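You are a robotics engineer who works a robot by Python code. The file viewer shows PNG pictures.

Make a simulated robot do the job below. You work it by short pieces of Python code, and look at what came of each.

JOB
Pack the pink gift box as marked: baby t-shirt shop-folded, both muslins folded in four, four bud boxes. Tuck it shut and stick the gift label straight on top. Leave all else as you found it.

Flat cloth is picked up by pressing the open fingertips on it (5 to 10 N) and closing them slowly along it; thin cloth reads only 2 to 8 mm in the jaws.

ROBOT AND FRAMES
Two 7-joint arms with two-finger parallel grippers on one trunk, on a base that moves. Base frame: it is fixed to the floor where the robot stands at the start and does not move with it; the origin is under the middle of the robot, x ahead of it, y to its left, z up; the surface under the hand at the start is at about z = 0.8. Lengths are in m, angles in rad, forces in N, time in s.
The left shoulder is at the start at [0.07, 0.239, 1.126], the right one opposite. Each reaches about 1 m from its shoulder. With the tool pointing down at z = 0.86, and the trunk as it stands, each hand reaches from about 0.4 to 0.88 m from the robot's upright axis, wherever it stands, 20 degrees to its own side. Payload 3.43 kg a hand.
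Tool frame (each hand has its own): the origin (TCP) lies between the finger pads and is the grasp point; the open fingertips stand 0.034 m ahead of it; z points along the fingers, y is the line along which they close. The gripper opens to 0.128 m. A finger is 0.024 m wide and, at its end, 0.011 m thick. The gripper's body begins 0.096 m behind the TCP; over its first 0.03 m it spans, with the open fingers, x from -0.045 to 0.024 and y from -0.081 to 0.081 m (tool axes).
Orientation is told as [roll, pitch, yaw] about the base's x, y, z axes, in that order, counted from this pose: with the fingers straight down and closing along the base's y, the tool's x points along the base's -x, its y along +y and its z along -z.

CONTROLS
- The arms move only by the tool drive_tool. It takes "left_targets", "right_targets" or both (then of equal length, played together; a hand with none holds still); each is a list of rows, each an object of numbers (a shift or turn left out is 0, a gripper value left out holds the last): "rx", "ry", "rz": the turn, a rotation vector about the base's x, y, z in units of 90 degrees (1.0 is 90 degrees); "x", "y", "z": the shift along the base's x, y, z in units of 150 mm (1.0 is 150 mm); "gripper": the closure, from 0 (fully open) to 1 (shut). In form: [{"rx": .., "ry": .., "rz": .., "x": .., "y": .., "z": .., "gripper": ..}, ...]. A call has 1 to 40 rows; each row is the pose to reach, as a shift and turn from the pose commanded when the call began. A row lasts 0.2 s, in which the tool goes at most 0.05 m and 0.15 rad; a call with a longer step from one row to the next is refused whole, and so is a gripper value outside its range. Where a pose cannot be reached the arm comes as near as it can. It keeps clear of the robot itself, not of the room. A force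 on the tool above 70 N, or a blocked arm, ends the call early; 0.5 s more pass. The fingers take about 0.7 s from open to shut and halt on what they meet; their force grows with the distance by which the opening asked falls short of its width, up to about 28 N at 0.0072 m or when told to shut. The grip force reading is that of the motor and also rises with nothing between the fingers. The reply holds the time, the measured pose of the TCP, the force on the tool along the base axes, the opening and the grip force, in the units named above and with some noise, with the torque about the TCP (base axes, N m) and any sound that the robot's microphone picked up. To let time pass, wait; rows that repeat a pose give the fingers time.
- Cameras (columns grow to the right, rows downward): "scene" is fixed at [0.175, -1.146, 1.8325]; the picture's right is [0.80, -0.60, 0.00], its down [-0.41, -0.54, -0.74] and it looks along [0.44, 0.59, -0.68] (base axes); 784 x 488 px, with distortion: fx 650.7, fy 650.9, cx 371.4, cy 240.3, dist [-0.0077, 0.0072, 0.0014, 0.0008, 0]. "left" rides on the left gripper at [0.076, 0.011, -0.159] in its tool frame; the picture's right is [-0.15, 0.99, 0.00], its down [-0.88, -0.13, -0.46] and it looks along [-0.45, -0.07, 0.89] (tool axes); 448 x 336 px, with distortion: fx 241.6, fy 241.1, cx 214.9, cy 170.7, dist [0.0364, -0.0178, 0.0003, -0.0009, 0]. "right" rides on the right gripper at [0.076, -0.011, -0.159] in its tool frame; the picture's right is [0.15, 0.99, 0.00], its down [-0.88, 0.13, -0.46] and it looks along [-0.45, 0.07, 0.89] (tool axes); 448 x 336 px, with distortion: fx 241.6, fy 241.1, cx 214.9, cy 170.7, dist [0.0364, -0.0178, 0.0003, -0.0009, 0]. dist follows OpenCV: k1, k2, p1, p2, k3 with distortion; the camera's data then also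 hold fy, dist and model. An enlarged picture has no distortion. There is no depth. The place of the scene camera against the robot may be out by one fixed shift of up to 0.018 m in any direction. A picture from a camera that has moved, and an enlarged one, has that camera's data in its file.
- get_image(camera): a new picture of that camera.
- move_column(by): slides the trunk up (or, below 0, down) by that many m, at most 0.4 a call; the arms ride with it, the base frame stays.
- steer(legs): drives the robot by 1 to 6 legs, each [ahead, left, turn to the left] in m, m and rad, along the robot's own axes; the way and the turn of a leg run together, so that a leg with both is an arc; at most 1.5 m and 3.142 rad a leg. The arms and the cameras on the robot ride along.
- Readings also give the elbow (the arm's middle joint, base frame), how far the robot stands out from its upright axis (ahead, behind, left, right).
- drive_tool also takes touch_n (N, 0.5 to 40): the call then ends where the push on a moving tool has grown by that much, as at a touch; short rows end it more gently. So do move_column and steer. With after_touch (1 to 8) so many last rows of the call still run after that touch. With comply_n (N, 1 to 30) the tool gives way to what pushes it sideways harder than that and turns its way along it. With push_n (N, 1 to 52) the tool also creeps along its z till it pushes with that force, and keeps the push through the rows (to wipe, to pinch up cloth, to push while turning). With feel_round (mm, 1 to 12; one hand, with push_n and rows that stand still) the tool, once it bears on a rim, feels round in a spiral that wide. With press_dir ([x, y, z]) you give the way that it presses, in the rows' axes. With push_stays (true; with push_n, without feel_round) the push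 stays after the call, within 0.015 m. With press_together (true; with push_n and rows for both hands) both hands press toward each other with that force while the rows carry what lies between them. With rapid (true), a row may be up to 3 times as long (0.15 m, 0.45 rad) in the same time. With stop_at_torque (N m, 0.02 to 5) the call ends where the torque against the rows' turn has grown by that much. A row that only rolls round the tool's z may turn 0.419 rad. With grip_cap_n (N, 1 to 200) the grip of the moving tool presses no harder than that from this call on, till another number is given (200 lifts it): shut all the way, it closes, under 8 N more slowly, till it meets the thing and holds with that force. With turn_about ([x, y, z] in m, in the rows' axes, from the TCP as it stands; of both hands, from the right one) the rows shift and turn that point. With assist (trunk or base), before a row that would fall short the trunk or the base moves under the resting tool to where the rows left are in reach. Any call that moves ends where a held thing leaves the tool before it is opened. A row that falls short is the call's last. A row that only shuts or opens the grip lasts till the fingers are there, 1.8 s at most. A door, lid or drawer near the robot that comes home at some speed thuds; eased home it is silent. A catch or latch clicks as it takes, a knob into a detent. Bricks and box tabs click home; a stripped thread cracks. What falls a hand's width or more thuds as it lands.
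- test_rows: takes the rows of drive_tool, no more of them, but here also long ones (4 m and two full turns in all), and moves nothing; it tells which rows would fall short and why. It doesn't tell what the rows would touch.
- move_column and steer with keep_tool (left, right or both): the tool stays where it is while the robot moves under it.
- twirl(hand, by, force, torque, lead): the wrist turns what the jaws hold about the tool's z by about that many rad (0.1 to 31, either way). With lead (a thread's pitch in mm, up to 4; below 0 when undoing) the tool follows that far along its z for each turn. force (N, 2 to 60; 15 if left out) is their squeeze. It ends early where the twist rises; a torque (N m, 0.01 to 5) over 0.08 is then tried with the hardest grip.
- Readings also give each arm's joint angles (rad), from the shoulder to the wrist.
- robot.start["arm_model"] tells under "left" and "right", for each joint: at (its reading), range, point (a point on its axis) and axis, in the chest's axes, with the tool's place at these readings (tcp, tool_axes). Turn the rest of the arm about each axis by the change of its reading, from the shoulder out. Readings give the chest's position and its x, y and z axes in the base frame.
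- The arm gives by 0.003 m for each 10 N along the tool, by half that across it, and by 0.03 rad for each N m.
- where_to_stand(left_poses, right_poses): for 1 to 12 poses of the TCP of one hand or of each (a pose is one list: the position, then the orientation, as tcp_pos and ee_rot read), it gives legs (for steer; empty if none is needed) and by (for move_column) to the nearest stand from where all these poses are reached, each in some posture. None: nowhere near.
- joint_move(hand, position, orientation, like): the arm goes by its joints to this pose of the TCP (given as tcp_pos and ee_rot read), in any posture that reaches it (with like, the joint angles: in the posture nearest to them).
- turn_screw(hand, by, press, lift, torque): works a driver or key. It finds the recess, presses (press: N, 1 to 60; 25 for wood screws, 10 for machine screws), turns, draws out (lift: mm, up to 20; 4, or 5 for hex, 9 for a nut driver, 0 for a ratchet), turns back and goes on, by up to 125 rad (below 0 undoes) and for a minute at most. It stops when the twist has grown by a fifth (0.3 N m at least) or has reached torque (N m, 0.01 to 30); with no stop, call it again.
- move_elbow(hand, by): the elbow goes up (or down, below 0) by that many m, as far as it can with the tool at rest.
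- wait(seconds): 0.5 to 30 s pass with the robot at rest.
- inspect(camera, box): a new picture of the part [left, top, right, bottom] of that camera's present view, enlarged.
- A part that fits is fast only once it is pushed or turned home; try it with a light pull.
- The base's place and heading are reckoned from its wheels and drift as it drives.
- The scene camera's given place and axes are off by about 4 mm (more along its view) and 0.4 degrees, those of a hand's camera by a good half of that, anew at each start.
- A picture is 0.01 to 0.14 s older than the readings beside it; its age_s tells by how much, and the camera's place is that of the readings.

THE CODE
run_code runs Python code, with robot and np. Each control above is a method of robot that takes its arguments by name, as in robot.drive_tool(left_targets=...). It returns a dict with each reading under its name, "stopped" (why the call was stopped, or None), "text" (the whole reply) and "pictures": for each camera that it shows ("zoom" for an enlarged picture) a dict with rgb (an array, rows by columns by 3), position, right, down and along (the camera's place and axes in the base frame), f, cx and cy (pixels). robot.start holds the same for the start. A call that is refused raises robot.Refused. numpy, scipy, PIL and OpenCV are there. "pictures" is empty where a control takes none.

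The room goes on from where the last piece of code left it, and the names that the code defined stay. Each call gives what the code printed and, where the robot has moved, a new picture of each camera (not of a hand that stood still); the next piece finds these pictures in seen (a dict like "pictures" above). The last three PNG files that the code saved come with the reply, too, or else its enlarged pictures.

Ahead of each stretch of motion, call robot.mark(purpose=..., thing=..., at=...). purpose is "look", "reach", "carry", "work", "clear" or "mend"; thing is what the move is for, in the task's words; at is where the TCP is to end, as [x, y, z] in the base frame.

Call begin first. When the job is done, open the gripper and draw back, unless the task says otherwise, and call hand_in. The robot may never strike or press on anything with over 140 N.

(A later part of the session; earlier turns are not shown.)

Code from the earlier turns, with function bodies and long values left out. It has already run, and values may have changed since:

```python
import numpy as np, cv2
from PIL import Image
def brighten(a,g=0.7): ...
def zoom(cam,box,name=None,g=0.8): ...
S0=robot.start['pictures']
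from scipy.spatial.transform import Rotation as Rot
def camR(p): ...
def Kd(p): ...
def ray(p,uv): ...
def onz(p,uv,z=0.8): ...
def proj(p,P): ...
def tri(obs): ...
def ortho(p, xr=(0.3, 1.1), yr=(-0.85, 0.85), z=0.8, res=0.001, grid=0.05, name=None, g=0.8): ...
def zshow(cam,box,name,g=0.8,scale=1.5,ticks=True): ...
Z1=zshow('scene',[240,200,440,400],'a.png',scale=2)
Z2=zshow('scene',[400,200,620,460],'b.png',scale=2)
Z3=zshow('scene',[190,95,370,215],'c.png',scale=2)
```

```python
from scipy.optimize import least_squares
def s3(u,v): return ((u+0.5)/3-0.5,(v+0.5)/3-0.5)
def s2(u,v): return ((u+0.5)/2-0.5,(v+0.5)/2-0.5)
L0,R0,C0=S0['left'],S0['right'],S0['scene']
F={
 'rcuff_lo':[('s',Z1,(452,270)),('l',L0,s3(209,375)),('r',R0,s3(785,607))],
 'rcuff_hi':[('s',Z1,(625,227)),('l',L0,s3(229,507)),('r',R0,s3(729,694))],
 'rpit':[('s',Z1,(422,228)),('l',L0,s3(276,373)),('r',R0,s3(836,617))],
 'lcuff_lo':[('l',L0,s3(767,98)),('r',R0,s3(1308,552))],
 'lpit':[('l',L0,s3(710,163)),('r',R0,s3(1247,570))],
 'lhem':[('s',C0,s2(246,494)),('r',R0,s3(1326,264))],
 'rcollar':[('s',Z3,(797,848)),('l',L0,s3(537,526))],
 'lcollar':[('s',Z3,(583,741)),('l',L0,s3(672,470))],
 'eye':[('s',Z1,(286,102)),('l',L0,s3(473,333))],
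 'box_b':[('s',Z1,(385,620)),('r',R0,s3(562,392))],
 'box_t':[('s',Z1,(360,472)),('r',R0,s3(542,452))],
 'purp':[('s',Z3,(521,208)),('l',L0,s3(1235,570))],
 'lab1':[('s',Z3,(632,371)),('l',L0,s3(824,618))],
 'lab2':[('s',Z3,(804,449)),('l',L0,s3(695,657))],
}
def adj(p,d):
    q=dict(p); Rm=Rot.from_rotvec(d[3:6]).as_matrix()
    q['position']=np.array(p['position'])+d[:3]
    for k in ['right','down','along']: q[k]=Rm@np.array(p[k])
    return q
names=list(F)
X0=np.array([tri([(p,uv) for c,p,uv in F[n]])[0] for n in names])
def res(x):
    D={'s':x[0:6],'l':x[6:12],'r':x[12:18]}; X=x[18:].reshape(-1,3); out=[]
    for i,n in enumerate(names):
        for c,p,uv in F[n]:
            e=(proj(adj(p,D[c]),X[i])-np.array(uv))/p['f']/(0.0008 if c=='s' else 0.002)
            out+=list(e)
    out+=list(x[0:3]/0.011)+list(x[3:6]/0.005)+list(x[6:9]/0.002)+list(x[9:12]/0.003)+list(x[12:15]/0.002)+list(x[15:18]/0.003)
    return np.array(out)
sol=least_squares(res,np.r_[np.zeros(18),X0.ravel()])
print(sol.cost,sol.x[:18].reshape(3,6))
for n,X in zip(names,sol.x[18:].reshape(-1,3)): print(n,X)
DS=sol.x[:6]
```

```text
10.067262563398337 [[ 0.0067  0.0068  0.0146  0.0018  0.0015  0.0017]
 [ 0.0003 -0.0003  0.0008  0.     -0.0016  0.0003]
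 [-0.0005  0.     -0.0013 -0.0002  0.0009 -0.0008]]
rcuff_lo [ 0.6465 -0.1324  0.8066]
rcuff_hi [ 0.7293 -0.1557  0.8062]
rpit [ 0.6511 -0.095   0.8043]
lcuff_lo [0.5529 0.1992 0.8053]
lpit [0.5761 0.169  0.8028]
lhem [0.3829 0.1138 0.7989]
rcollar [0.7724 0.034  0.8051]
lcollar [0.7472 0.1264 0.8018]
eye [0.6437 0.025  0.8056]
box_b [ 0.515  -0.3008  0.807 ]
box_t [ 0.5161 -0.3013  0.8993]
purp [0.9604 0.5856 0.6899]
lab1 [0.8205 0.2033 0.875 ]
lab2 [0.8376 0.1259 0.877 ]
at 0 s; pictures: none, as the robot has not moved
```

```python
del F['purp']
names=list(F)
X0=np.array([tri([(p,uv) for c,p,uv in F[n]])[0] for n in names])
sol=least_squares(res,np.r_[np.zeros(18),X0.ravel()])
print(sol.cost,sol.x[:18].reshape(3,6))
for n,X in zip(names,sol.x[18:].reshape(-1,3)): print(n,X)
DS=sol.x[:6]
sc=lambda p: adj(p,DS)
th=np.radians(16)
def uvw(P,th=th):
    P=np.array(P); return np.stack([P[...,0]*np.cos(th)+P[...,1]*np.sin(th),-P[...,0]*np.sin(th)+P[...,1]*np.cos(th),P[...,2]],-1)
for n,p,uv,z in [('FLb',Z1,(385,620),0.802),('FRb',Z2,(565,938),0.802),('BLfloor',Z1,(760,313),0.804),('BRb',Z2,(812,600),0.802),('div1',Z1,(1066,480),.804),('div1f',Z1,(812,758),.804),('div2',Z1,(1390,658),.804),('div2f',Z1,(1157,950),.804),('tabR',Z2,(1131,209),0.8),('tabF',Z2,(605,968),0.8),('tabf2',Z1,(180,682),0.8)]:
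    P=onz(sc(p),uv,z);print(n,P,uvw(P))
for z in [0.88,0.885,0.89,0.895]:
  for n,p,uv in [('FLt',Z1,(360,472)),('FRt',Z2,(580,821)),('BLt',Z1,(743,151)),('BRt',Z2,(838,483))]:
    P=onz(sc(p),uv,z);print(n,P,uvw(P))
```

```text
8.755251295107565 [[ 0.0051  0.0063  0.0113  0.0038  0.0002  0.001 ]
 [ 0.0005 -0.0003  0.0008 -0.0011 -0.0008  0.001 ]
 [-0.0007  0.     -0.0012 -0.      0.0007 -0.0011]]
rcuff_lo [ 0.6463 -0.1325  0.8072]
rcuff_hi [ 0.7291 -0.1558  0.8067]
rpit [ 0.651  -0.0951  0.8048]
lcuff_lo [0.5527 0.1986 0.806 ]
lpit [0.5759 0.1685 0.8035]
lhem [0.383  0.1124 0.8007]
rcollar [0.772  0.0339 0.8058]
lcollar [0.7468 0.1261 0.8027]
eye [0.6435 0.0248 0.8064]
box_b [ 0.5149 -0.3008  0.8073]
box_t [ 0.516  -0.3013  0.8993]
lab1 [0.82   0.203  0.8756]
lab2 [0.8371 0.1258 0.8775]
FLb [ 0.5166 -0.2965  0.802 ] [ 0.4148 -0.4274  0.802 ]
FRb [ 0.6492 -0.7458  0.802 ] [ 0.4185 -0.8959  0.802 ]
BLfloor [ 0.7483 -0.2409  0.804 ] [ 0.6529 -0.4378  0.804 ]
BRb [ 0.8844 -0.6787  0.802 ] [ 0.6631 -0.8962  0.802 ]
div1 [ 0.7965 -0.4094  0.804 ] [ 0.6528 -0.6131  0.804 ]
div1f [ 0.6185 -0.4667  0.804 ] [ 0.4659 -0.6191  0.804 ]
div2 [ 0.8418 -0.5699  0.804 ] [ 0.6521 -0.7799  0.804 ]
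div2f [ 0.6715 -0.6219  0.804 ] [ 0.4741 -0.7829  0.804 ]
tabR [ 1.2614 -0.5876  0.8   ] [ 1.0506 -0.9125  0.8   ]
tabF [ 0.6546 -0.7676  0.8   ] [ 0.4177 -0.9183  0.8   ]
tabf2 [ 0.4321 -0.2727  0.8   ] [ 0.3402 -0.3813  0.8   ]
FLt [ 0.5224 -0.2843  0.88  ] [ 0.4238 -0.4173  0.88  ]
FRt [ 0.6584 -0.7363  0.88  ] [ 0.4299 -0.8893  0.88  ]
BLt [ 0.7606 -0.2147  0.88  ] [ 0.6719 -0.416   0.88  ]
BRt [ 0.8962 -0.6696  0.88  ] [ 0.6769 -0.8907  0.88  ]
FLt [ 0.5207 -0.2888  0.885 ] [ 0.4209 -0.4211  0.885 ]
FRt [ 0.6559 -0.7384  0.885 ] [ 0.427  -0.8906  0.885 ]
BLt [ 0.7576 -0.2195  0.885 ] [ 0.6677 -0.4198  0.885 ]
BRt [ 0.8925 -0.6721  0.885 ] [ 0.6727 -0.8921  0.885 ]
FLt [ 0.5189 -0.2932  0.89  ] [ 0.418  -0.4249  0.89  ]
FRt [ 0.6534 -0.7405  0.89  ] [ 0.424 -0.892  0.89 ]
BLt [ 0.7545 -0.2243  0.89  ] [ 0.6635 -0.4236  0.89  ]
BRt [ 0.8888 -0.6745  0.89  ] [ 0.6684 -0.8934  0.89  ]
FLt [ 0.5171 -0.2977  0.895 ] [ 0.415  -0.4287  0.895 ]
FRt [ 0.6509 -0.7426  0.895 ] [ 0.421  -0.8933  0.895 ]
BLt [ 0.7515 -0.2291  0.895 ] [ 0.6593 -0.4274  0.895 ]
BRt [ 0.8851 -0.677   0.895 ] [ 0.6642 -0.8947  0.895 ]
at 0 s; pictures: none, as the robot has not moved
```

```python
Z4=zshow('scene',[280,95,600,340],'a.png',scale=2)
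thb=np.radians(16.55)
def onplane(p,uv,P0,n):
    v=ray(p,uv)[0];o=np.array(p['position']);n=np.array(n,float)
    return o+v*((np.array(P0)-o)@n)/(v@n)
eu=np.array([np.cos(thb),np.sin(thb),0]);ev=np.array([-np.sin(thb),np.cos(thb),0]);ez=np.array([0,0,1.])
for n,p,uv,z in [('FLt',Z1,(360,472),.895),('FRt',Z2,(580,821),.895),('BLt',Z1,(743,151),.895),('BRt',Z2,(838,483),.895)]:
    P=onz(sc(p),uv,z);print(n,P,uvw(P,thb))
for v in [-0.435,-0.44,-0.445]:
    print(uvw(onplane(sc(Z3),(1190,373),ev*v,ev),thb))
for v in [-0.89,-0.895,-0.9]:
    print(uvw(onplane(sc(Z2),(893,117),ev*v,ev),thb))
```

```text
FLt [ 0.5171 -0.2977  0.895 ] [ 0.4109 -0.4326  0.895 ]
FRt [ 0.6509 -0.7426  0.895 ] [ 0.4124 -0.8973  0.895 ]
BLt [ 0.7515 -0.2291  0.895 ] [ 0.6551 -0.4337  0.895 ]
BRt [ 0.8851 -0.677   0.895 ] [ 0.6556 -0.901   0.895 ]
[ 0.6644 -0.435   1.1261]
[ 0.6586 -0.44    1.1312]
[ 0.6528 -0.445   1.1362]
[ 0.6454 -0.89    1.1415]
[ 0.6297 -0.895   1.1553]
[ 0.614  -0.9     1.1691]
at 0 s; pictures: a.png
```

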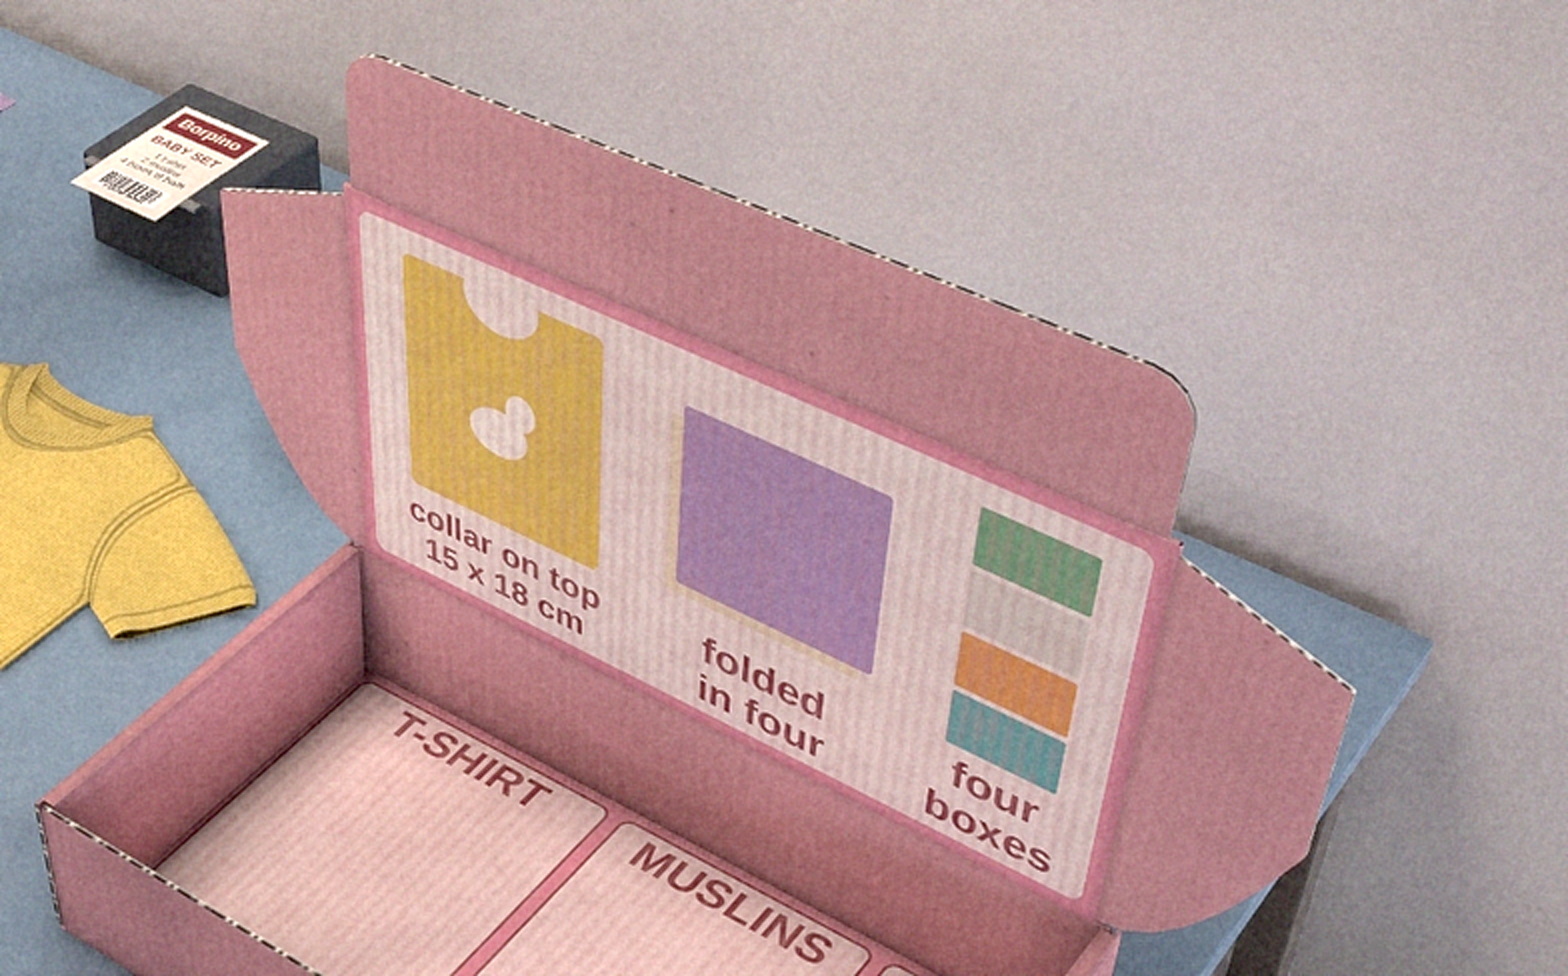

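```python
TH=np.radians(16.0)
RT=Rot.from_euler('z',TH).as_matrix()
def B(p): return np.array(p,float)@RT.T      # table -> base
def T(p): return np.array(p,float)@RT        # base -> table
R0T=np.diag([-1.,1.,-1.])
AM=robot.start['arm_model']
ST={k:v for k,v in robot.start.items() if k not in('pictures','arm_model')}
def upd(r):
    for k,v in r.items():
        if k not in('pictures',): ST[k]=v
    return r
def eeR(e): return Rot.from_euler('xyz',e).as_matrix()@R0T
def Ree(R): return Rot.from_matrix(R@R0T.T).as_euler('xyz')
def cur(h): return np.array(ST[h+'_tcp_pos']),eeR(ST[h+'_ee_rot'])
def ori(yaw=0,tilt=0,roll=0):
    # table-frame yaw (deg); tilt: top of the hand leans to tool -x (away from camera side); roll about tool x
    return Rot.from_euler('z',TH+np.radians(yaw)).as_matrix()@R0T@Rot.from_euler('y',np.radians(tilt)).as_matrix()@Rot.from_euler('x',np.radians(roll)).as_matrix()
def fk(h,q,chest=None):
    m=AM[h]; Rm=np.eye(3); t=np.zeros(3); pts=[];axs=[]
    for i in range(7):
        p=np.array(m['point'][i]);a=np.array(m['axis'][i]);a=a/np.linalg.norm(a)
        pts.append(Rm@p+t);axs.append(Rm@a)
        Ri=Rot.from_rotvec(a*(q[i]-m['at'][i])).as_matrix()
        t=Rm@(p-Ri@p)+t; Rm=Rm@Ri
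    tcp=Rm@np.array(m['tcp'])+t; Rt=Rm@np.array(m['tool_axes']).T
    cp,cR=chest if chest is not None else (np.array(ST['chest position']),np.array(ST['chest axes']).T)
    return cR@tcp+cp,cR@Rt,np.array(pts)@cR.T+cp,np.array(axs)@cR.T
def ik(h,p,R,q0,chest=None,elbow=None,w=0.02,it=100):
    q=np.array(q0,float);rg=np.array(AM[h]['range'])
    for k in range(it):
        t,Rt,pts,axs=fk(h,q,chest)
        e=np.r_[p-t,0.3*Rot.from_matrix(R@Rt.T).as_rotvec()]
        J=np.r_[np.cross(axs,t-pts).T,0.3*axs.T]
        Jp=J.T@np.linalg.inv(J@J.T+1e-4*np.eye(6))
        dq=Jp@e
        if elbow is not None and k<it-15:
            Je=np.cross(axs,pts[3]-pts).T; Je[:,3:]=0
            dq+=(np.eye(7)-np.linalg.pinv(J)@J)@(Je.T@(elbow-pts[3]))*3
        n=np.abs(dq).max()
        if n>0.2: dq*=0.2/n
        q=np.clip(q+dq,rg[:,0]+0.02,rg[:,1]-0.02)
        if elbow is None and np.linalg.norm(e)<1e-4: break
    return q,np.linalg.norm(e),pts
for h in ['left','right']:
    t,Rt,pts,axs=fk(h,ST[h+'_joint angles']);print(t,cur(h)[0],Ree(Rt),pts[3],ST[h+'_elbow'])
print(T(ori(90,20)[:,2]),T(ori(90,20)[:,0]))
def row(p,R,p0,R0,g=None):
    d=(np.array(p)-p0)/0.15; rv=Rot.from_matrix(R@R0.T).as_rotvec()/(np.pi/2)
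    r=dict(x=float(d[0]),y=float(d[1]),z=float(d[2]),rx=float(rv[0]),ry=float(rv[1]),rz=float(rv[2]))
    if g is not None: r['gripper']=float(np.clip(g,0,1))
    return r
p0,R0_=cur('right')
r=robot.test_rows(right_targets=[row(B([0.72,-0.24,0.84]),ori(-90,10),p0,R0_)])
print(r)
print(robot.where_to_stand(right_poses=[list(B([0.72,-0.24,0.84]))+list(Ree(ori(-90,10)))],left_poses=[list(B([0.72,-0.02,0.84]))+list(Ree(ori(90,10)))]))
```

```text
[0.6328 0.1253 1.066 ] [0.6375 0.1251 1.0631] [ 0.0002 -0.003  -0.0003] [0.4465 0.4035 1.2519] [0.446, 0.404, 1.252]
[ 0.4504 -0.2578  1.0709] [ 0.4542 -0.2588  1.0681] [ 0.0039 -0.0039 -0.0003] [ 0.3192 -0.5659  1.2521] [0.319, -0.566, 1.252]
[-0.     -0.342  -0.9397] [-0.     -0.9397  0.342 ]
{'stopped': None, 'text': 'every row is in reach', 'every row is in reach': '', 'pictures': {}}
{'stopped': None, 'text': 'legs: [[0.15, 0.0, 0.0]]\nby: 0.0', 'legs': [[0.15, 0.0, 0.0]], 'by': 0.0, 'pictures': {}}
at 0 s; pictures: scene
```

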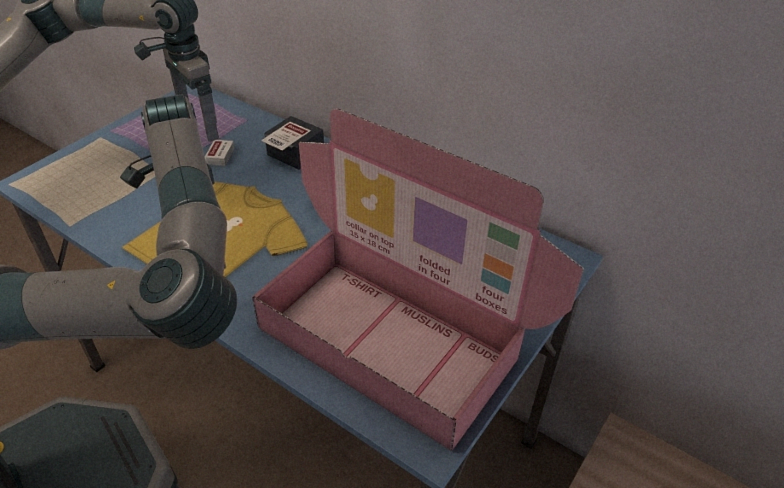

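```python
for n,p,uv,zs in [('LW',Z4,(222,189),[1.12,1.13]),('LWroot',Z4,(343,194),[1.12,1.13]),('RW',Z4,(1356,691),[1.12,1.13]),('RWroot',Z4,(1183,560),[1.12,1.13]),('flapL',Z4,(372,55),[1.2,1.21,1.22]),('flapR',Z4,(1150,361),[1.2,1.21,1.22])]:
    for z in zs: print(n,T(onz(sc(p),uv,z)))
def chest_at(u,v,z=1.1255,hd=16):
    Rm=Rot.from_euler('z',np.radians(hd)).as_matrix()
    return B([u,v,z])+Rm@np.array([0.005,0,0]),Rm
def segd(a,b,P):
    d=b-a;t=np.clip(((P-a)@d)/(d@d),0,1);return np.linalg.norm(P-(a+t[:,None]*d),axis=1)
obs=[]
for a in np.linspace(0,1,8):
    for z in np.linspace(0.9,1.13,10): obs.append([0.66-0.04*a,-0.43+0.08*a,z])
for v in np.linspace(-0.43,-0.89,20):
    for z in np.linspace(0.9,1.135,8): obs.append([0.66,v,z])
    obs.append([0.645,v,1.175]);obs.append([0.63,v,1.215])
OBS=B(np.array(obs))
def clear(pts,tcp,R,O=None):
    O=OBS if O is None else O
    return dict(upper=segd(pts[1],pts[3],O).min()-0.07,fore=segd(pts[3],pts[5],O).min()-0.05,hand=segd(pts[5],tcp-R[:,2]*0.1,O).min()-0.05)
for bv in [-0.13,-0.05,0.0,0.05]:
  for cz in [1.1255,1.28]:
    ch=chest_at(0.0,bv,cz)
    for nm,el in [('out',[0.3,bv-0.7,cz+0.12]),('up',[0.3,bv-0.45,cz+0.4])]:
        p=B([0.725,-0.22,0.835]);R=ori(-90,8)
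        q,e,pts=ik('right',p,R,ST['right_joint angles'],ch,B(el))
        print(bv,cz,nm,round(e,4),np.round(q,2),T(pts[3]),{k:round(v,3) for k,v in clear(pts,p,R).items()})
```

```text
LW [ 0.6346 -0.3768  1.12  ]
LW [ 0.6239 -0.3875  1.13  ]
LWroot [ 0.6673 -0.4278  1.12  ]
LWroot [ 0.6561 -0.4377  1.13  ]
RW [ 0.6397 -0.9718  1.12  ]
RW [ 0.6289 -0.9742  1.13  ]
RWroot [ 0.6694 -0.8823  1.12  ]
RWroot [ 0.6582 -0.8859  1.13  ]
flapL [ 0.676  -0.4431  1.2   ]
flapL [ 0.6633 -0.454   1.21  ]
flapL [ 0.6507 -0.465   1.22  ]
flapR [ 0.6821 -0.8463  1.2   ]
flapR [ 0.6693 -0.8509  1.21  ]
flapR [ 0.6565 -0.8556  1.22  ]
-0.13 1.1255 out 0.0 [ 1.62  0.34 -1.86  1.22 -1.33  1.24 -0.74] [ 0.4851 -0.48    1.1411] {'upper': np.float64(0.093), 'fore': np.float64(-0.045), 'hand': np.float64(0.093)}
-0.13 1.1255 up 0.0002 [ 1.92  0.12 -2.55  1.22 -0.62  0.86 -1.03] [ 0.481  -0.4038  1.2477] {'upper': np.float64(0.085), 'fore': np.float64(-0.015), 'hand': np.float64(0.093)}
-0.13 1.28 out 0.0 [ 1.42  0.26 -1.94  1.04 -1.38  1.05 -0.83] [ 0.4857 -0.4488  1.2055] {'upper': np.float64(0.075), 'fore': np.float64(-0.041), 'hand': np.float64(0.093)}
-0.13 1.28 up 0.0002 [ 1.63  0.09 -2.55  1.04 -0.71  0.75 -1.05] [ 0.4996 -0.3882  1.2814] {'upper': np.float64(0.082), 'fore': np.float64(-0.0), 'hand': np.float64(0.093)}
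-0.05 1.1255 out 0.0 [ 1.64  0.47 -1.89  1.26 -1.31  1.23 -0.84] [ 0.4658 -0.4555  1.1469] {'upper': np.float64(0.108), 'fore': np.float64(-0.038), 'hand': np.float64(0.093)}
-0.05 1.1255 up 0.0003 [ 1.93  0.27 -2.55  1.26 -0.68  0.88 -1.1 ] [ 0.4709 -0.3853  1.2482] {'upper': np.float64(0.099), 'fore': np.float64(-0.007), 'hand': np.float64(0.093)}
-0.05 1.28 out 0.0 [ 1.44  0.39 -1.97  1.09 -1.34  1.02 -0.93] [ 0.4727 -0.4242  1.2148] {'upper': np.float64(0.087), 'fore': np.float64(-0.028), 'hand': np.float64(0.093)}
-0.05 1.28 up 0.0004 [ 1.64  0.23 -2.55  1.09 -0.74  0.74 -1.14] [ 0.4928 -0.3668  1.2866] {'upper': np.float64(0.097), 'fore': np.float64(0.008), 'hand': np.float64(0.094)}
0.0 1.1255 out 0.0 [ 1.66  0.55 -1.92  1.27 -1.29  1.22 -0.92] [ 0.4519 -0.4349  1.1501] {'upper': np.float64(0.119), 'fore': np.float64(-0.027), 'hand': np.float64(0.093)}
0.0 1.1255 up 0.0003 [ 1.93  0.36 -2.55  1.27 -0.72  0.9  -1.16] [ 0.4616 -0.3707  1.245 ] {'upper': np.float64(0.111), 'fore': np.float64(-0.001), 'hand': np.float64(0.093)}
0.0 1.28 out 0.0 [ 1.45  0.46 -2.    1.1  -1.31  1.01 -1.01] [ 0.4626 -0.4033  1.2199] {'upper': np.float64(0.1), 'fore': np.float64(-0.017), 'hand': np.float64(0.093)}
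0.0 1.28 up 0.0003 [ 1.65  0.31 -2.55  1.1  -0.74  0.75 -1.21] [ 0.4853 -0.3502  1.2864] {'upper': np.float64(0.11), 'fore': np.float64(0.014), 'hand': np.float64(0.094)}
0.05 1.1255 out 0.0 [ 1.67  0.61 -1.95  1.25 -1.26  1.22 -1.01] [ 0.4376 -0.41    1.1528] {'upper': np.float64(0.123), 'fore': np.float64(-0.015), 'hand': np.float64(0.093)}
0.05 1.1255 up 0.0002 [ 1.92  0.44 -2.55  1.25 -0.74  0.93 -1.23] [ 0.4509 -0.3527  1.2398] {'upper': np.float64(0.127), 'fore': np.float64(0.007), 'hand': np.float64(0.093)}
0.05 1.28 out 0.0 [ 1.46  0.52 -2.03  1.08 -1.26  1.01 -1.11] [ 0.4519 -0.3779  1.2241] {'upper': np.float64(0.116), 'fore': np.float64(-0.005), 'hand': np.float64(0.093)}
0.05 1.28 up 0.0003 [ 1.64  0.38 -2.55  1.08 -0.74  0.77 -1.3 ] [ 0.476  -0.3302  1.284 ] {'upper': np.float64(0.126), 'fore': np.float64(0.021), 'hand': np.float64(0.093)}
at 0 s; pictures: none, as the robot has not moved
```

```python
Za=zshow('scene',[0,130,150,230],'a.png',scale=2)
Zb=zshow('scene',[205,175,320,260],'b.png',scale=2)
Zc=zshow('left',[60,20,310,200],'c.png',scale=2)
```

```text
at 0 s; pictures: a.png, b.png, c.png
```

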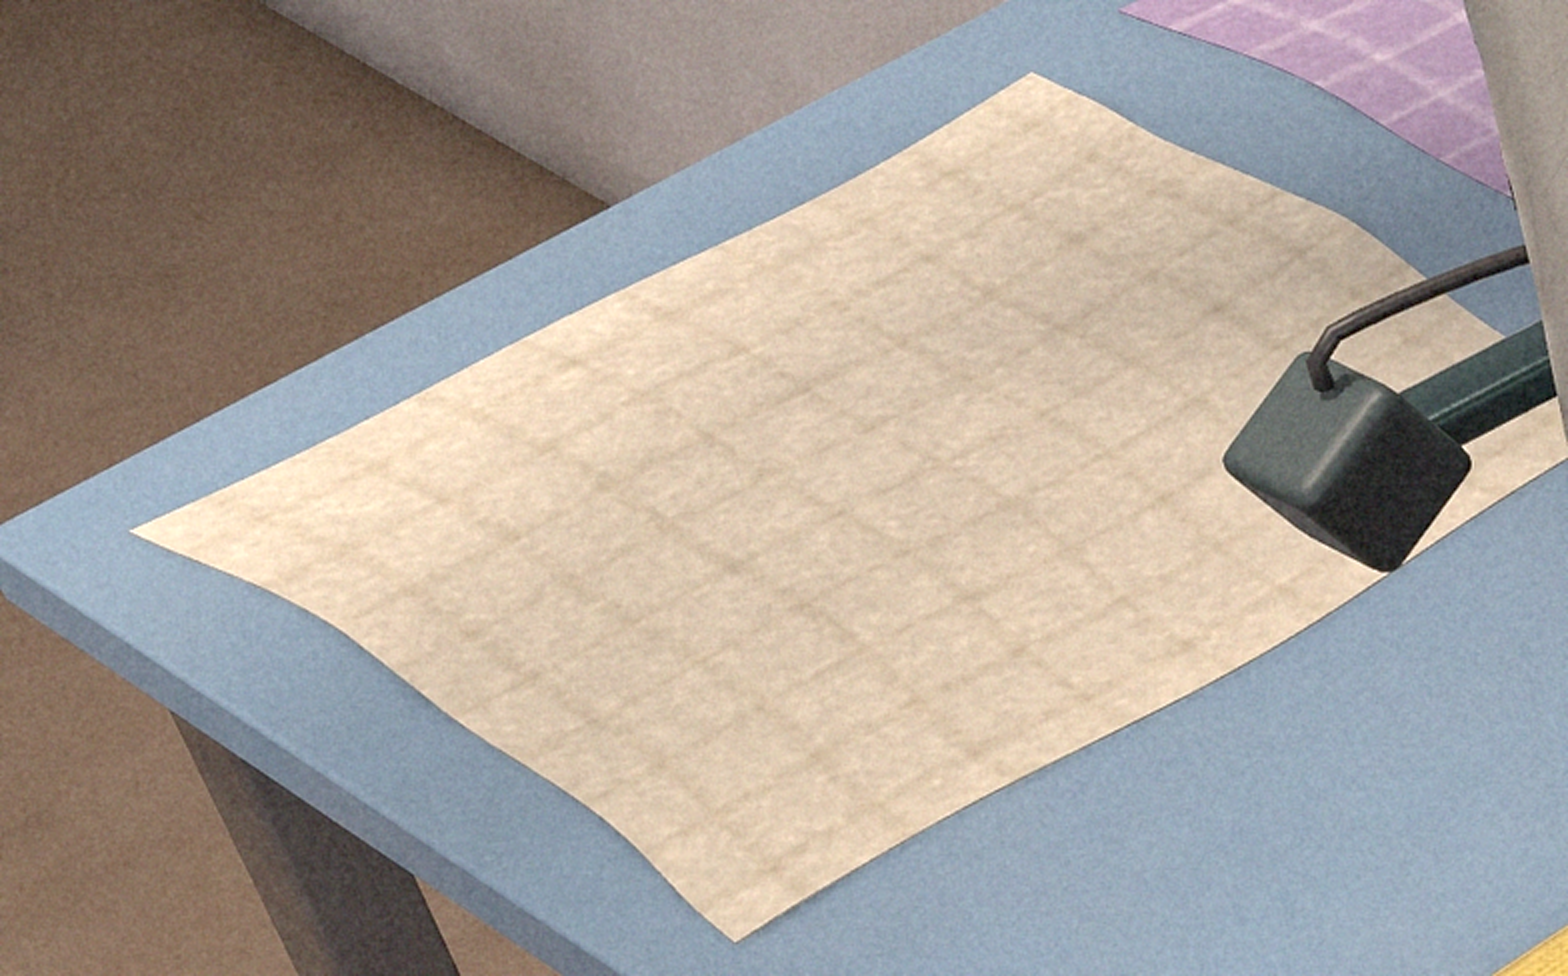

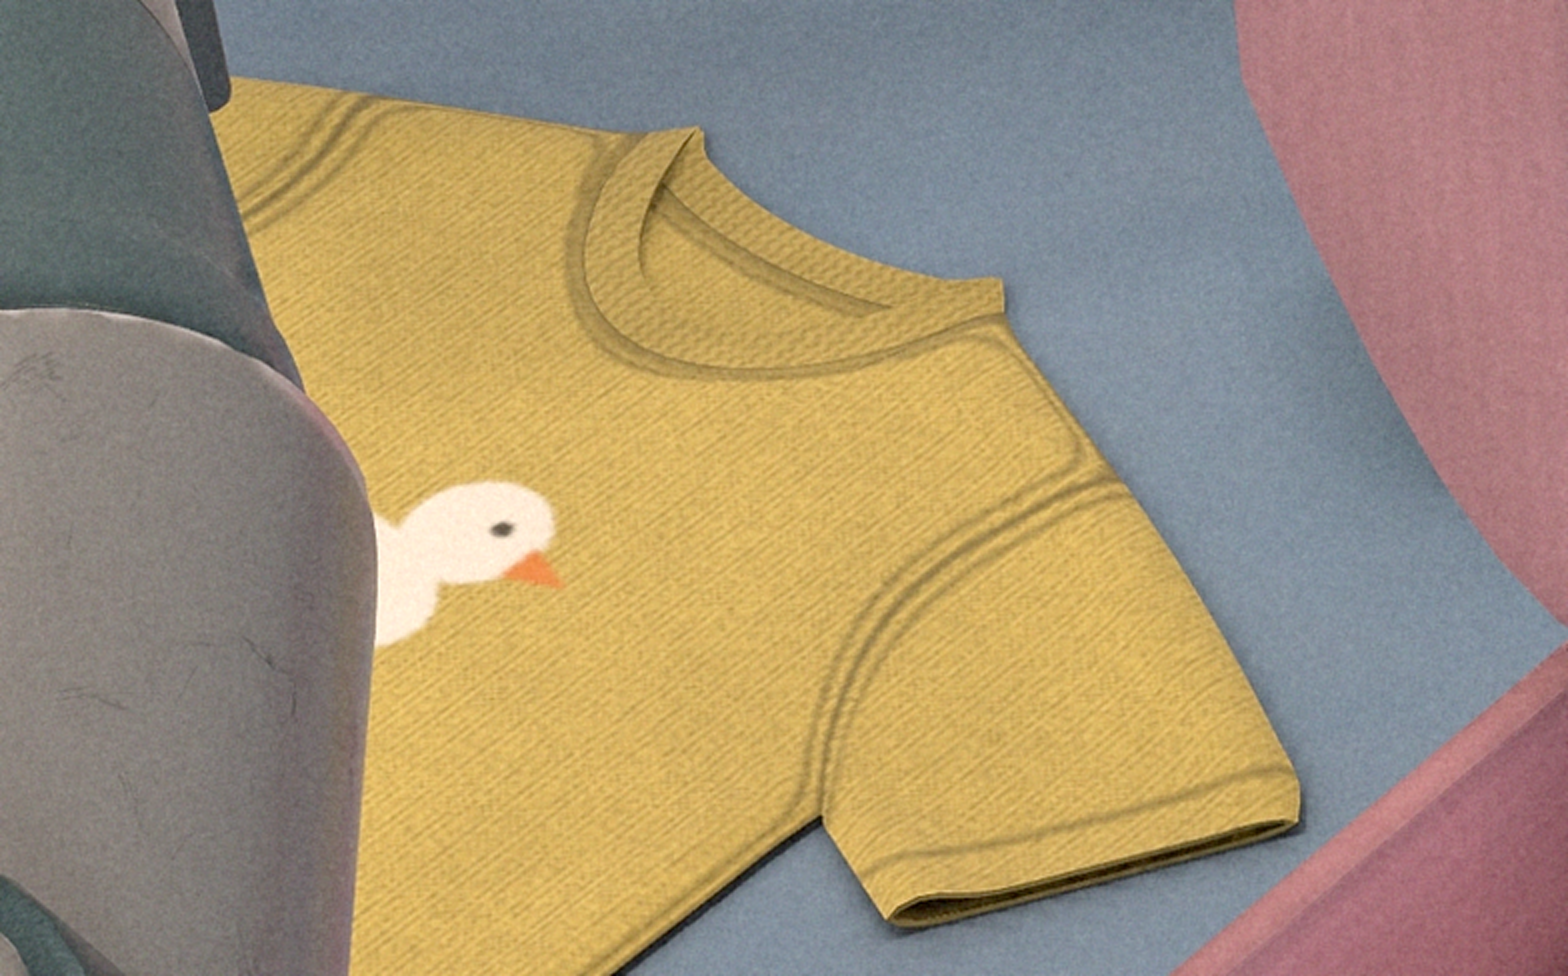

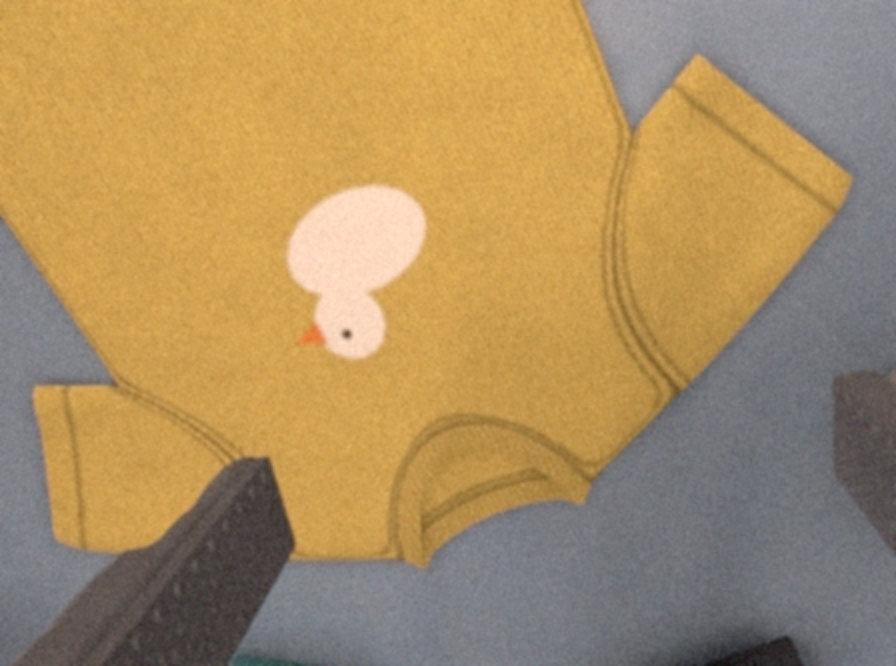

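```python
from scipy.interpolate import CubicSpline, PchipInterpolator
from scipy.spatial.transform import Slerp
obs=[]
for a in np.linspace(0,1,8):
    for z in np.linspace(0.9,1.13,10): obs.append([0.658-0.033*a,-0.437+0.055*a,z])
    for z in np.linspace(0.9,1.13,10): obs.append([0.66-0.031*a,-0.886-0.088*a,z])
for v in np.linspace(-0.435,-0.89,24):
    for z in np.linspace(0.9,1.215,12): obs.append([0.658,v,z])
OBS=B(np.array(obs))
def G(w): return float(np.clip(1-w/0.128,0,1))
CMD={}
def cmd(h):
    p,R=cur(h)
    if h in CMD:
        pc,Rc=CMD[h]
        if np.linalg.norm(pc-p)<0.0035 and Rot.from_matrix(Rc@R.T).magnitude()<0.03: return pc,Rc
    return p,R
def dense(h,wps,n=400,start=None,smooth=True):
    # wps: list of (pos_table, R or None, width or None); evenly spaced in a shared parameter
    p0,R0=start if start is not None else cmd(h)
    P=[p0];Rs=[R0];W=[GW[h]]
    for w in wps:
        P.append(P[-1] if w[0] is None else B(w[0])); Rs.append(Rs[-1] if w[1] is None else w[1]); W.append(W[-1] if (len(w)<3 or w[2] is None) else w[2])
    return np.array(P),Rs,np.array(W)
GW={'left':0.128,'right':0.128}
def plan(way,v=0.035,w=0.13,ramp=2.0,smooth=True,nmin=1):
    # way: {hand: waypoints}; v, w: most per row
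    D={h:dense(h,x) for h,x in way.items()}
    n=len(next(iter(way.values())))
    seg=np.full(n,1e-3)
    for h,(P,Rs,W) in D.items():
        for i in range(n):
            seg[i]=max(seg[i],np.linalg.norm(P[i+1]-P[i])/v,Rot.from_matrix(Rs[i+1]@Rs[i].T).magnitude()/w,abs(W[i+1]-W[i])/0.04)
    t=np.r_[0,np.cumsum(seg)]; tt=np.linspace(0,t[-1],801); out={}
    cost=np.zeros(800)
    for h,(P,Rs,W) in D.items():
        Pp=PchipInterpolator(t,P)(tt) if (smooth and n>1) else np.array([np.interp(tt,t,P[:,k]) for k in range(3)]).T
        Rr=Slerp(t,Rot.from_matrix(np.array(Rs)))(tt); Ww=np.interp(tt,t,W)
        cost=np.maximum(cost,np.maximum(np.maximum(np.linalg.norm(np.diff(Pp,axis=0),axis=1)/v,(Rr[1:]*Rr[:-1].inv()).magnitude()/w),np.abs(np.diff(Ww))/0.04))
        out[h]=(Pp,Rr,Ww)
    s=np.r_[0,np.cumsum(cost+1e-9)];S=s[-1]
    N=max(int(np.ceil(S+ramp)),nmin,1)
    x=(np.arange(N)+0.5); sp=np.minimum(1,np.minimum(x,N-x)/max(ramp,1e-6)) ; sk=np.cumsum(sp)/sp.sum()*S
    idx=np.interp(sk,s,np.arange(801)); res={}
    for h,(Pp,Rr,Ww) in out.items():
        Pk=np.array([np.interp(idx,np.arange(801),Pp[:,k]) for k in range(3)]).T
        Rk=Slerp(np.arange(801),Rr)(np.clip(idx,0,800)).as_matrix()
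        res[h]=[(Pk[i],Rk[i],float(np.interp(idx[i],np.arange(801),Ww))) for i in range(N)]
    return res
def torows(pl,grip=True):
    kw={}
    for h,L in pl.items():
        p0,R0=cmd(h)
        ch=grip and any(abs(w-GW[h])>1e-6 for _,_,w in L)
        kw[h+'_targets']=[row(p,R,p0,R0,G(w) if ch else None) for p,R,w in L]
    return kw
def status(r=None):
    if r is not None:
        print('stopped:',r.get('stopped'))
        known=('time','left_','right_','trunk','robot x','stands','chest')
        for ln in r['text'].split('\n'):
            if not ln.startswith(known): print('  >',ln)
    for h in ['left','right']:
        p,R=cur(h)
        print(h,'T',T(p),'z-ax',np.round(T(R[:,2]),2),'y-ax',np.round(T(R[:,1]),2),'F',np.round(T(ST[h+'_force']),1),'w',ST[h+'_grip_width'],'gf',ST[h+'_grip_force'],'q',np.round(ST[h+'_joint angles'],2),'el',np.round(T(ST[h+'_elbow']),3))
    print('t',ST['time'],'chest',T(ST['chest position']),'base',ST['robot x, y, heading'])
def run(pl,quiet=False,**kw):
    N=len(next(iter(pl.values())))
    nch=int(np.ceil(N/40)); sz=int(np.ceil(N/nch))
    for i in range(0,N,sz):
        sub={h:L[i:i+sz] for h,L in pl.items()}
        r=upd(robot.drive_tool(**torows(sub),**kw))
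        for h,L in sub.items():
            if r['stopped'] is None and 'push_n' not in kw and 'comply_n' not in kw: CMD[h]=(L[-1][0],L[-1][1])
            else: CMD.pop(h,None)
            GW[h]=L[-1][2]
        if r['stopped'] is not None: break
    if not quiet: status(r)
    return r
def test(pl):
    N=len(next(iter(pl.values())))
    k=np.unique(np.linspace(0,N-1,min(N,40)).round().astype(int))
    print(N,'rows;',robot.test_rows(**torows({h:[L[i] for i in k] for h,L in pl.items()},False))['text'])
def sim(pl,O=None,elbow=None,verbose=False):
    Q={}
    for h,L in pl.items():
        q=np.array(ST[h+'_joint angles']);m={};emax=0;Q[h]=[]
        for p,R,w in L:
            q,e,pts=ik(h,p,R,q,None,None if elbow is None else elbow[h],it=40);emax=max(emax,e)
            Q[h].append((pts,p,R))
            for k,v_ in clear(pts,p,R,O).items(): m[k]=min(m.get(k,9),round(float(v_),3))
        print(h,'err',round(emax,4),m,'q',np.round(q,2),'el',T(pts[3]))
    return Q
ZT=0.802
pl=plan({'left':[([0.70,-0.025,0.90],ori(90,10),0.036)],'right':[([0.60,-0.25,1.0],ori(-55,2),0.07)]})
pl=plan({'left':[([0.68,-0.02,1.0],ori(55,6),0.07),([0.70,-0.025,0.84],ori(90,12),0.036)],'right':[([0.60,-0.25,1.0],ori(-55,2),0.07),([0.70,-0.235,0.84],ori(-90,2),0.036)]})
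test(pl);sim(pl);sim(pl,elbow={'left':B([0.3,0.7,1.25]),'right':B([0.3,-0.7,1.25])});
for n,p,uv in [('rsh',Zb,(1115,472)),('lsh',Zb,(372,96)),('rcol',Zb,(1003,280)),('lcol',Zb,(698,128)),('rcuff',Zb,(1298,800)),('rcuff2',Zb,(890,915)),('pit',Zb,(822,818))]:
    print(n,T(onz(sc(p),uv,0.805)))
for n,p,uv in [('lsh',Zc,(682,393)),('lcol',Zc,(585,503)),('rcol',Zc,(423,568)),('lcuff',Zc,(851,180)),('lcuff2',Zc,(698,55)),('pit',Zc,(632,132))]:
    print(n,T(onz(p,uv,0.805)))
```

```text
18 rows; every row is in reach
left err 0.0001 {'upper': 0.59, 'fore': 0.32, 'hand': 0.28} q [ 1.64  0.6  -1.84  1.54 -1.42  1.15 -0.4 ] el [0.549  0.3179 1.1431]
right err 0.0001 {'upper': 0.151, 'fore': 0.039, 'hand': 0.08} q [ 1.63  0.14 -1.87  1.02 -1.33  1.34 -1.01] el [ 0.4051 -0.3953  1.1416]
left err 0.0 {'upper': 0.598, 'fore': 0.32, 'hand': 0.28} q [ 1.66  0.6  -1.86  1.54 -1.4   1.14 -0.41] el [0.5491 0.3166 1.1482]
right err 0.0 {'upper': 0.15, 'fore': 0.039, 'hand': 0.08} q [ 1.64  0.14 -1.89  1.02 -1.32  1.33 -1.01] el [ 0.4053 -0.3943  1.1445]
rsh [ 0.7178 -0.2446  0.805 ]
lsh [ 0.7146 -0.0188  0.805 ]
rcol [ 0.7519 -0.1802  0.805 ]
lcol [ 0.7508 -0.0869  0.805 ]
rcuff [ 0.6631 -0.3449  0.805 ]
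rcuff2 [ 0.5878 -0.3017  0.805 ]
pit [ 0.6004 -0.2707  0.805 ]
lsh [ 0.7184 -0.0177  0.805 ]
lcol [ 0.7528 -0.0845  0.805 ]
rcol [ 0.7518 -0.1797  0.805 ]
lcuff [0.6587 0.0843 0.805 ]
lcuff2 [0.5856 0.0394 0.805 ]
pit [0.601  0.0035 0.805 ]
at 0 s; pictures: scene
```

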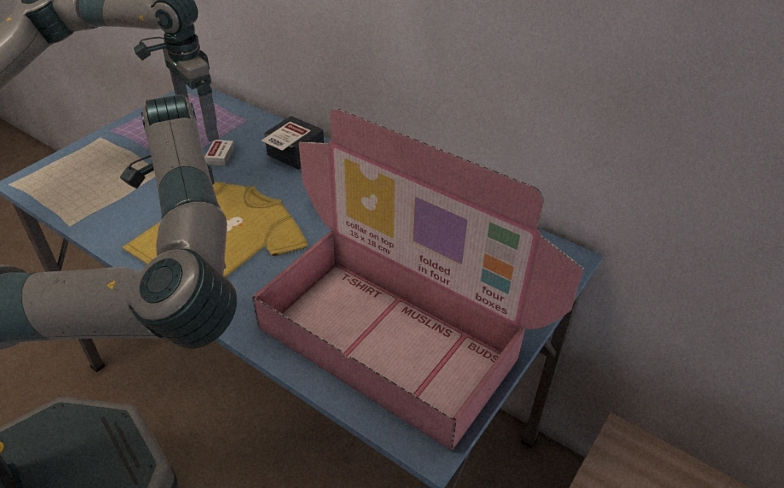

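```python
def tip(pt,R): return np.array(pt,float)-0.034*T(R[:,2])
def tipnow(h):
    p,R=cur(h); return T(p+0.034*R[:,2])
RL=ori(90,8);RR=ori(-90,4)
robot.mark(purpose='reach',thing='baby t-shirt (shoulders)',at=list(B(tip([0.699,-0.032,0.80],RL))))
pl=plan({'left':[([0.68,-0.02,1.03],ori(55,5),0.07),(tip([0.699,-0.028,0.90],RL),RL,0.034)],'right':[([0.60,-0.26,1.03],ori(-55,2),0.07),(tip([0.699,-0.236,0.90],RR),RR,0.034)]},v=0.04,w=0.14)
test(pl)
r=run(pl)
def views(r=None,cams=('left','right'),scale=2.5):
    P=r['pictures'] if r is not None else {c:robot.get_image(camera=c)['pictures'][c] for c in cams}
    for c in cams:
        if c in P: Image.fromarray(cv2.resize(brighten(P[c]['rgb'],0.8),None,fx=scale,fy=scale,interpolation=cv2.INTER_CUBIC)).save(c+'.png')
    return P
print(r['pictures'].keys())
P1=views()
```

```text
16 rows; every row is in reach
stopped: None
  > left joints allow a turn about the tool's z of: [2.618, -3.665]
  > right joints allow a turn about the tool's z of: [4.189, -1.92]
left T [ 0.6976 -0.0225  0.9349] z-ax [-0.   -0.14 -0.99] y-ax [-1.  0.  0.] F [-0.2  0.2  0. ] w 0.0329 gf 0.0 q [ 1.8   0.59 -1.81  1.55 -1.33  1.33 -0.37] el [0.543 0.313 1.202]
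right T [ 0.6979 -0.2377  0.9348] z-ax [-0.    0.07 -1.  ] y-ax [ 1.  0. -0.] F [1.  0.5 0.1] w 0.0329 gf 0.0 q [ 1.75  0.18 -1.81  1.07 -1.25  1.44 -1.  ] el [ 0.393 -0.41   1.196]
t 4.8 chest [ 0.0056 -0.0009  1.1255] base [-0.001, 0.0031, -0.003]
dict_keys([])
at 5 s; pictures: scene, right, left, left.png, right.png
```

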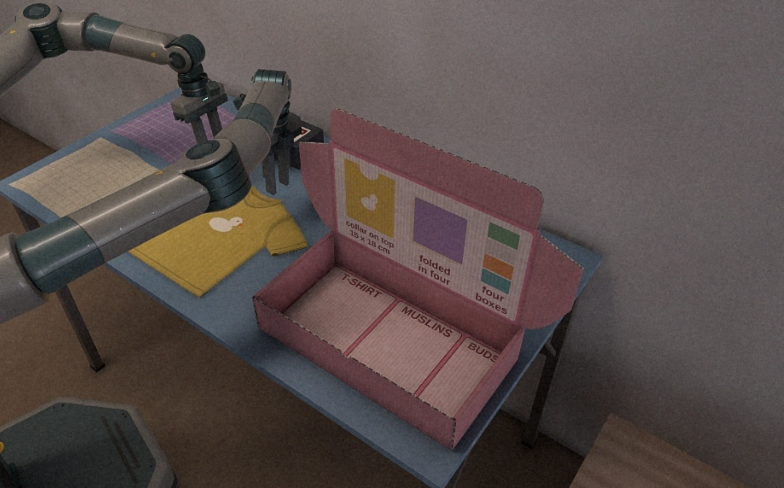

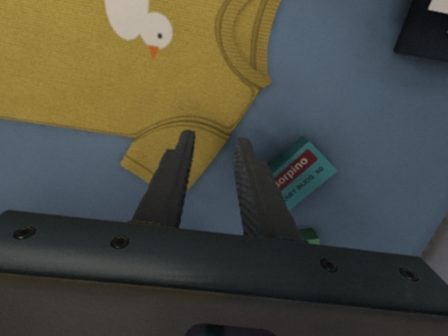

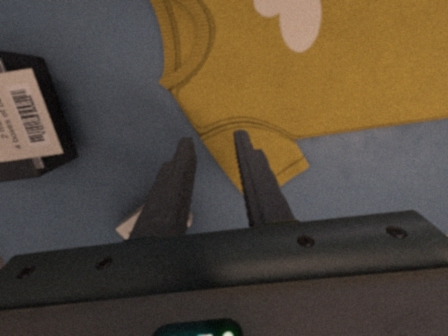

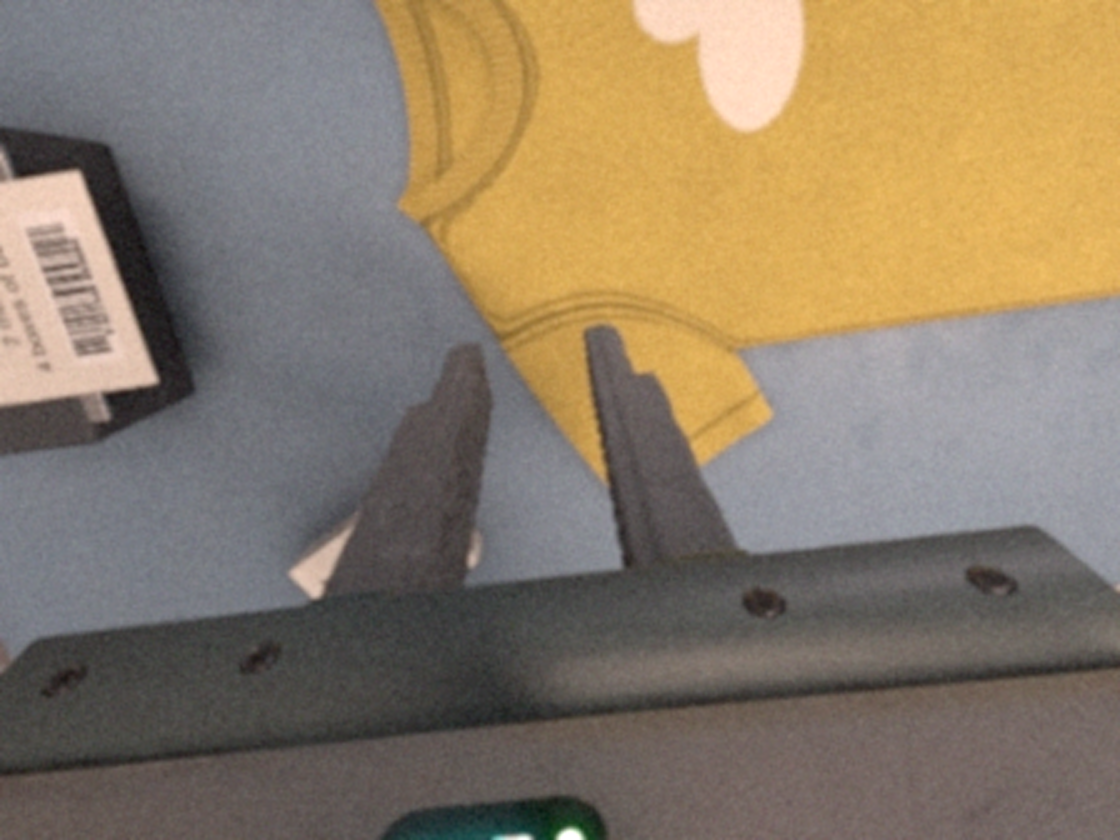

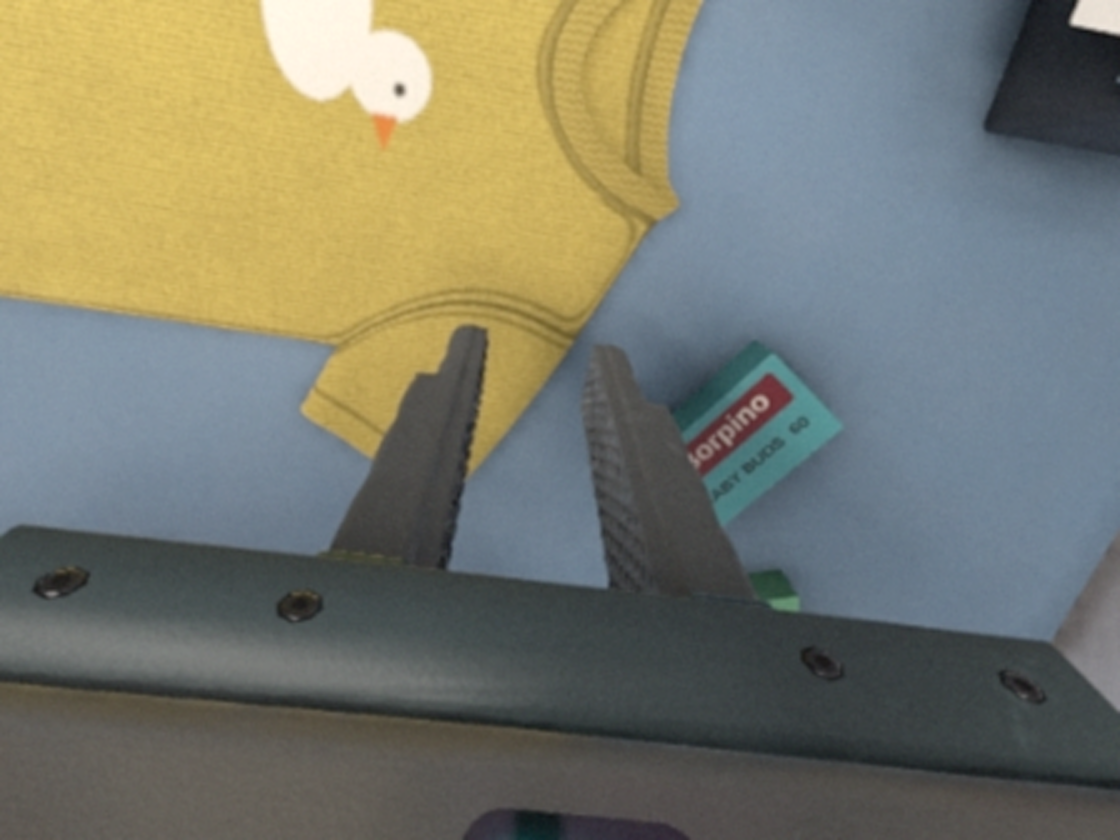

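```python
def orthoT(p,ur=(0.33,0.95),vr=(-0.5,0.25),z=0.804,res=0.0007,grid=0.05,name=None,g=0.8,marks=None,raw=False):
    xs=np.arange(ur[1],ur[0],-res); ys=np.arange(vr[1],vr[0],-res)
    X,Y=np.meshgrid(xs,ys,indexing='ij')
    uv=proj(p,B(np.c_[X.ravel(),Y.ravel(),np.full(X.size,z)])).astype(np.float32)
    im=cv2.remap(brighten(p['rgb'],g),uv[:,0].reshape(X.shape),uv[:,1].reshape(X.shape),cv2.INTER_CUBIC)
    im=np.ascontiguousarray(im)
    if grid:
        ov=im.copy()
        for x in np.arange(np.ceil(ur[0]/grid)*grid,ur[1],grid):
            r=int(round((ur[1]-x)/res)); cv2.line(ov,(0,r),(im.shape[1],r),(0,255,255),1)
        for y in np.arange(np.ceil(vr[0]/grid)*grid,vr[1],grid):
            c=int(round((vr[1]-y)/res)); cv2.line(ov,(c,0),(c,im.shape[0]),(0,255,255),1)
        im=cv2.addWeighted(im,0.7,ov,0.3,0)
        for x in np.arange(np.ceil(ur[0]/grid)*grid,ur[1],grid):
            r=int(round((ur[1]-x)/res)); cv2.putText(im,'%.2f'%x,(2,r-2),0,0.45,(255,0,0),1)
        for y in np.arange(np.ceil(vr[0]/grid)*grid,vr[1],grid):
            c=int(round((vr[1]-y)/res)); cv2.putText(im,'%.2f'%y,(c+2,12),0,0.45,(255,0,0),1)
    for m in (marks or []):
        cv2.drawMarker(im,(int(round((vr[1]-m[1])/res)),int(round((ur[1]-m[0])/res))),(255,0,0),cv2.MARKER_CROSS,12,1)
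    if name: Image.fromarray(im).save(name)
    return im
def sN(u,v,s=2.5): return ((u+0.5)/s-0.5,(v+0.5)/s-0.5)
for nm,o in [('eye',[(P1['right'],sN(399,90)),(L0,s3(473,333)),(sc(Zb),(501,529))]),
  ('rcol',[(P1['right'],sN(679,204)),(Zc,(423,568))]),
  ('lcol',[(P1['left'],sN(397,206)),(Zc,(585,503))]),
  ('rpit',[(P1['right'],sN(334,346)),(Zc,(120,383)),(R0,s3(836,617))]),
  ('lpit',[(P1['left'],sN(742,350)),(Zc,(632,132)),(R0,s3(1247,570))]),
  ('lab1',[(P1['left'],sN(159,385)),(L0,s3(824,618)),(sc(Z3),(632,371))]),
  ('lab2',[(P1['left'],sN(79,170)),(L0,s3(695,657)),(sc(Z3),(804,449))]),
  ]:
    X,e=tri(o);print(nm,T(X),e)
a=orthoT(P1['left'],ur=(0.55,0.95),vr=(-0.2,0.15),res=0.0005,marks=[(0.716,-0.032),(0.682,-0.032)])
b=orthoT(P1['right'],ur=(0.55,0.95),vr=(-0.42,-0.07),res=0.0005,marks=[(0.716,-0.233),(0.682,-0.233)])
Image.fromarray(np.hstack([a,b])).save('a.png')
```

```text
eye [ 0.6253 -0.1525  0.8049] [array([-0.5,  0.2]), array([0.3, 0.1]), array([ 1.1, -0.1])]
rcol [ 0.7531 -0.1791  0.8052] [array([-1.3,  0.4]), array([2.1, 1.7])]
lcol [ 0.7631 -0.0901  0.7785] [array([-0.4,  1.5]), array([-3.4, -0.2])]
rpit [ 0.6008 -0.2688  0.8036] [array([ 0.8, -0.3]), array([-3.3,  2.9]), array([ 0.6, -0.8])]
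lpit [0.6003 0.0029 0.8037] [array([0.4, 1.8]), array([-2.2, -1.2]), array([-1.1,  0.4])]
lab1 [ 0.8436 -0.0327  0.8761] [array([3.3, 2.8]), array([-1.2,  0.7]), array([ 5.2, -1.9])]
lab2 [ 0.8401 -0.1109  0.8787] [array([5.3, 2.3]), array([-0.4,  2. ]), array([1.1, 0.3])]
at 5 s; pictures: a.png
```

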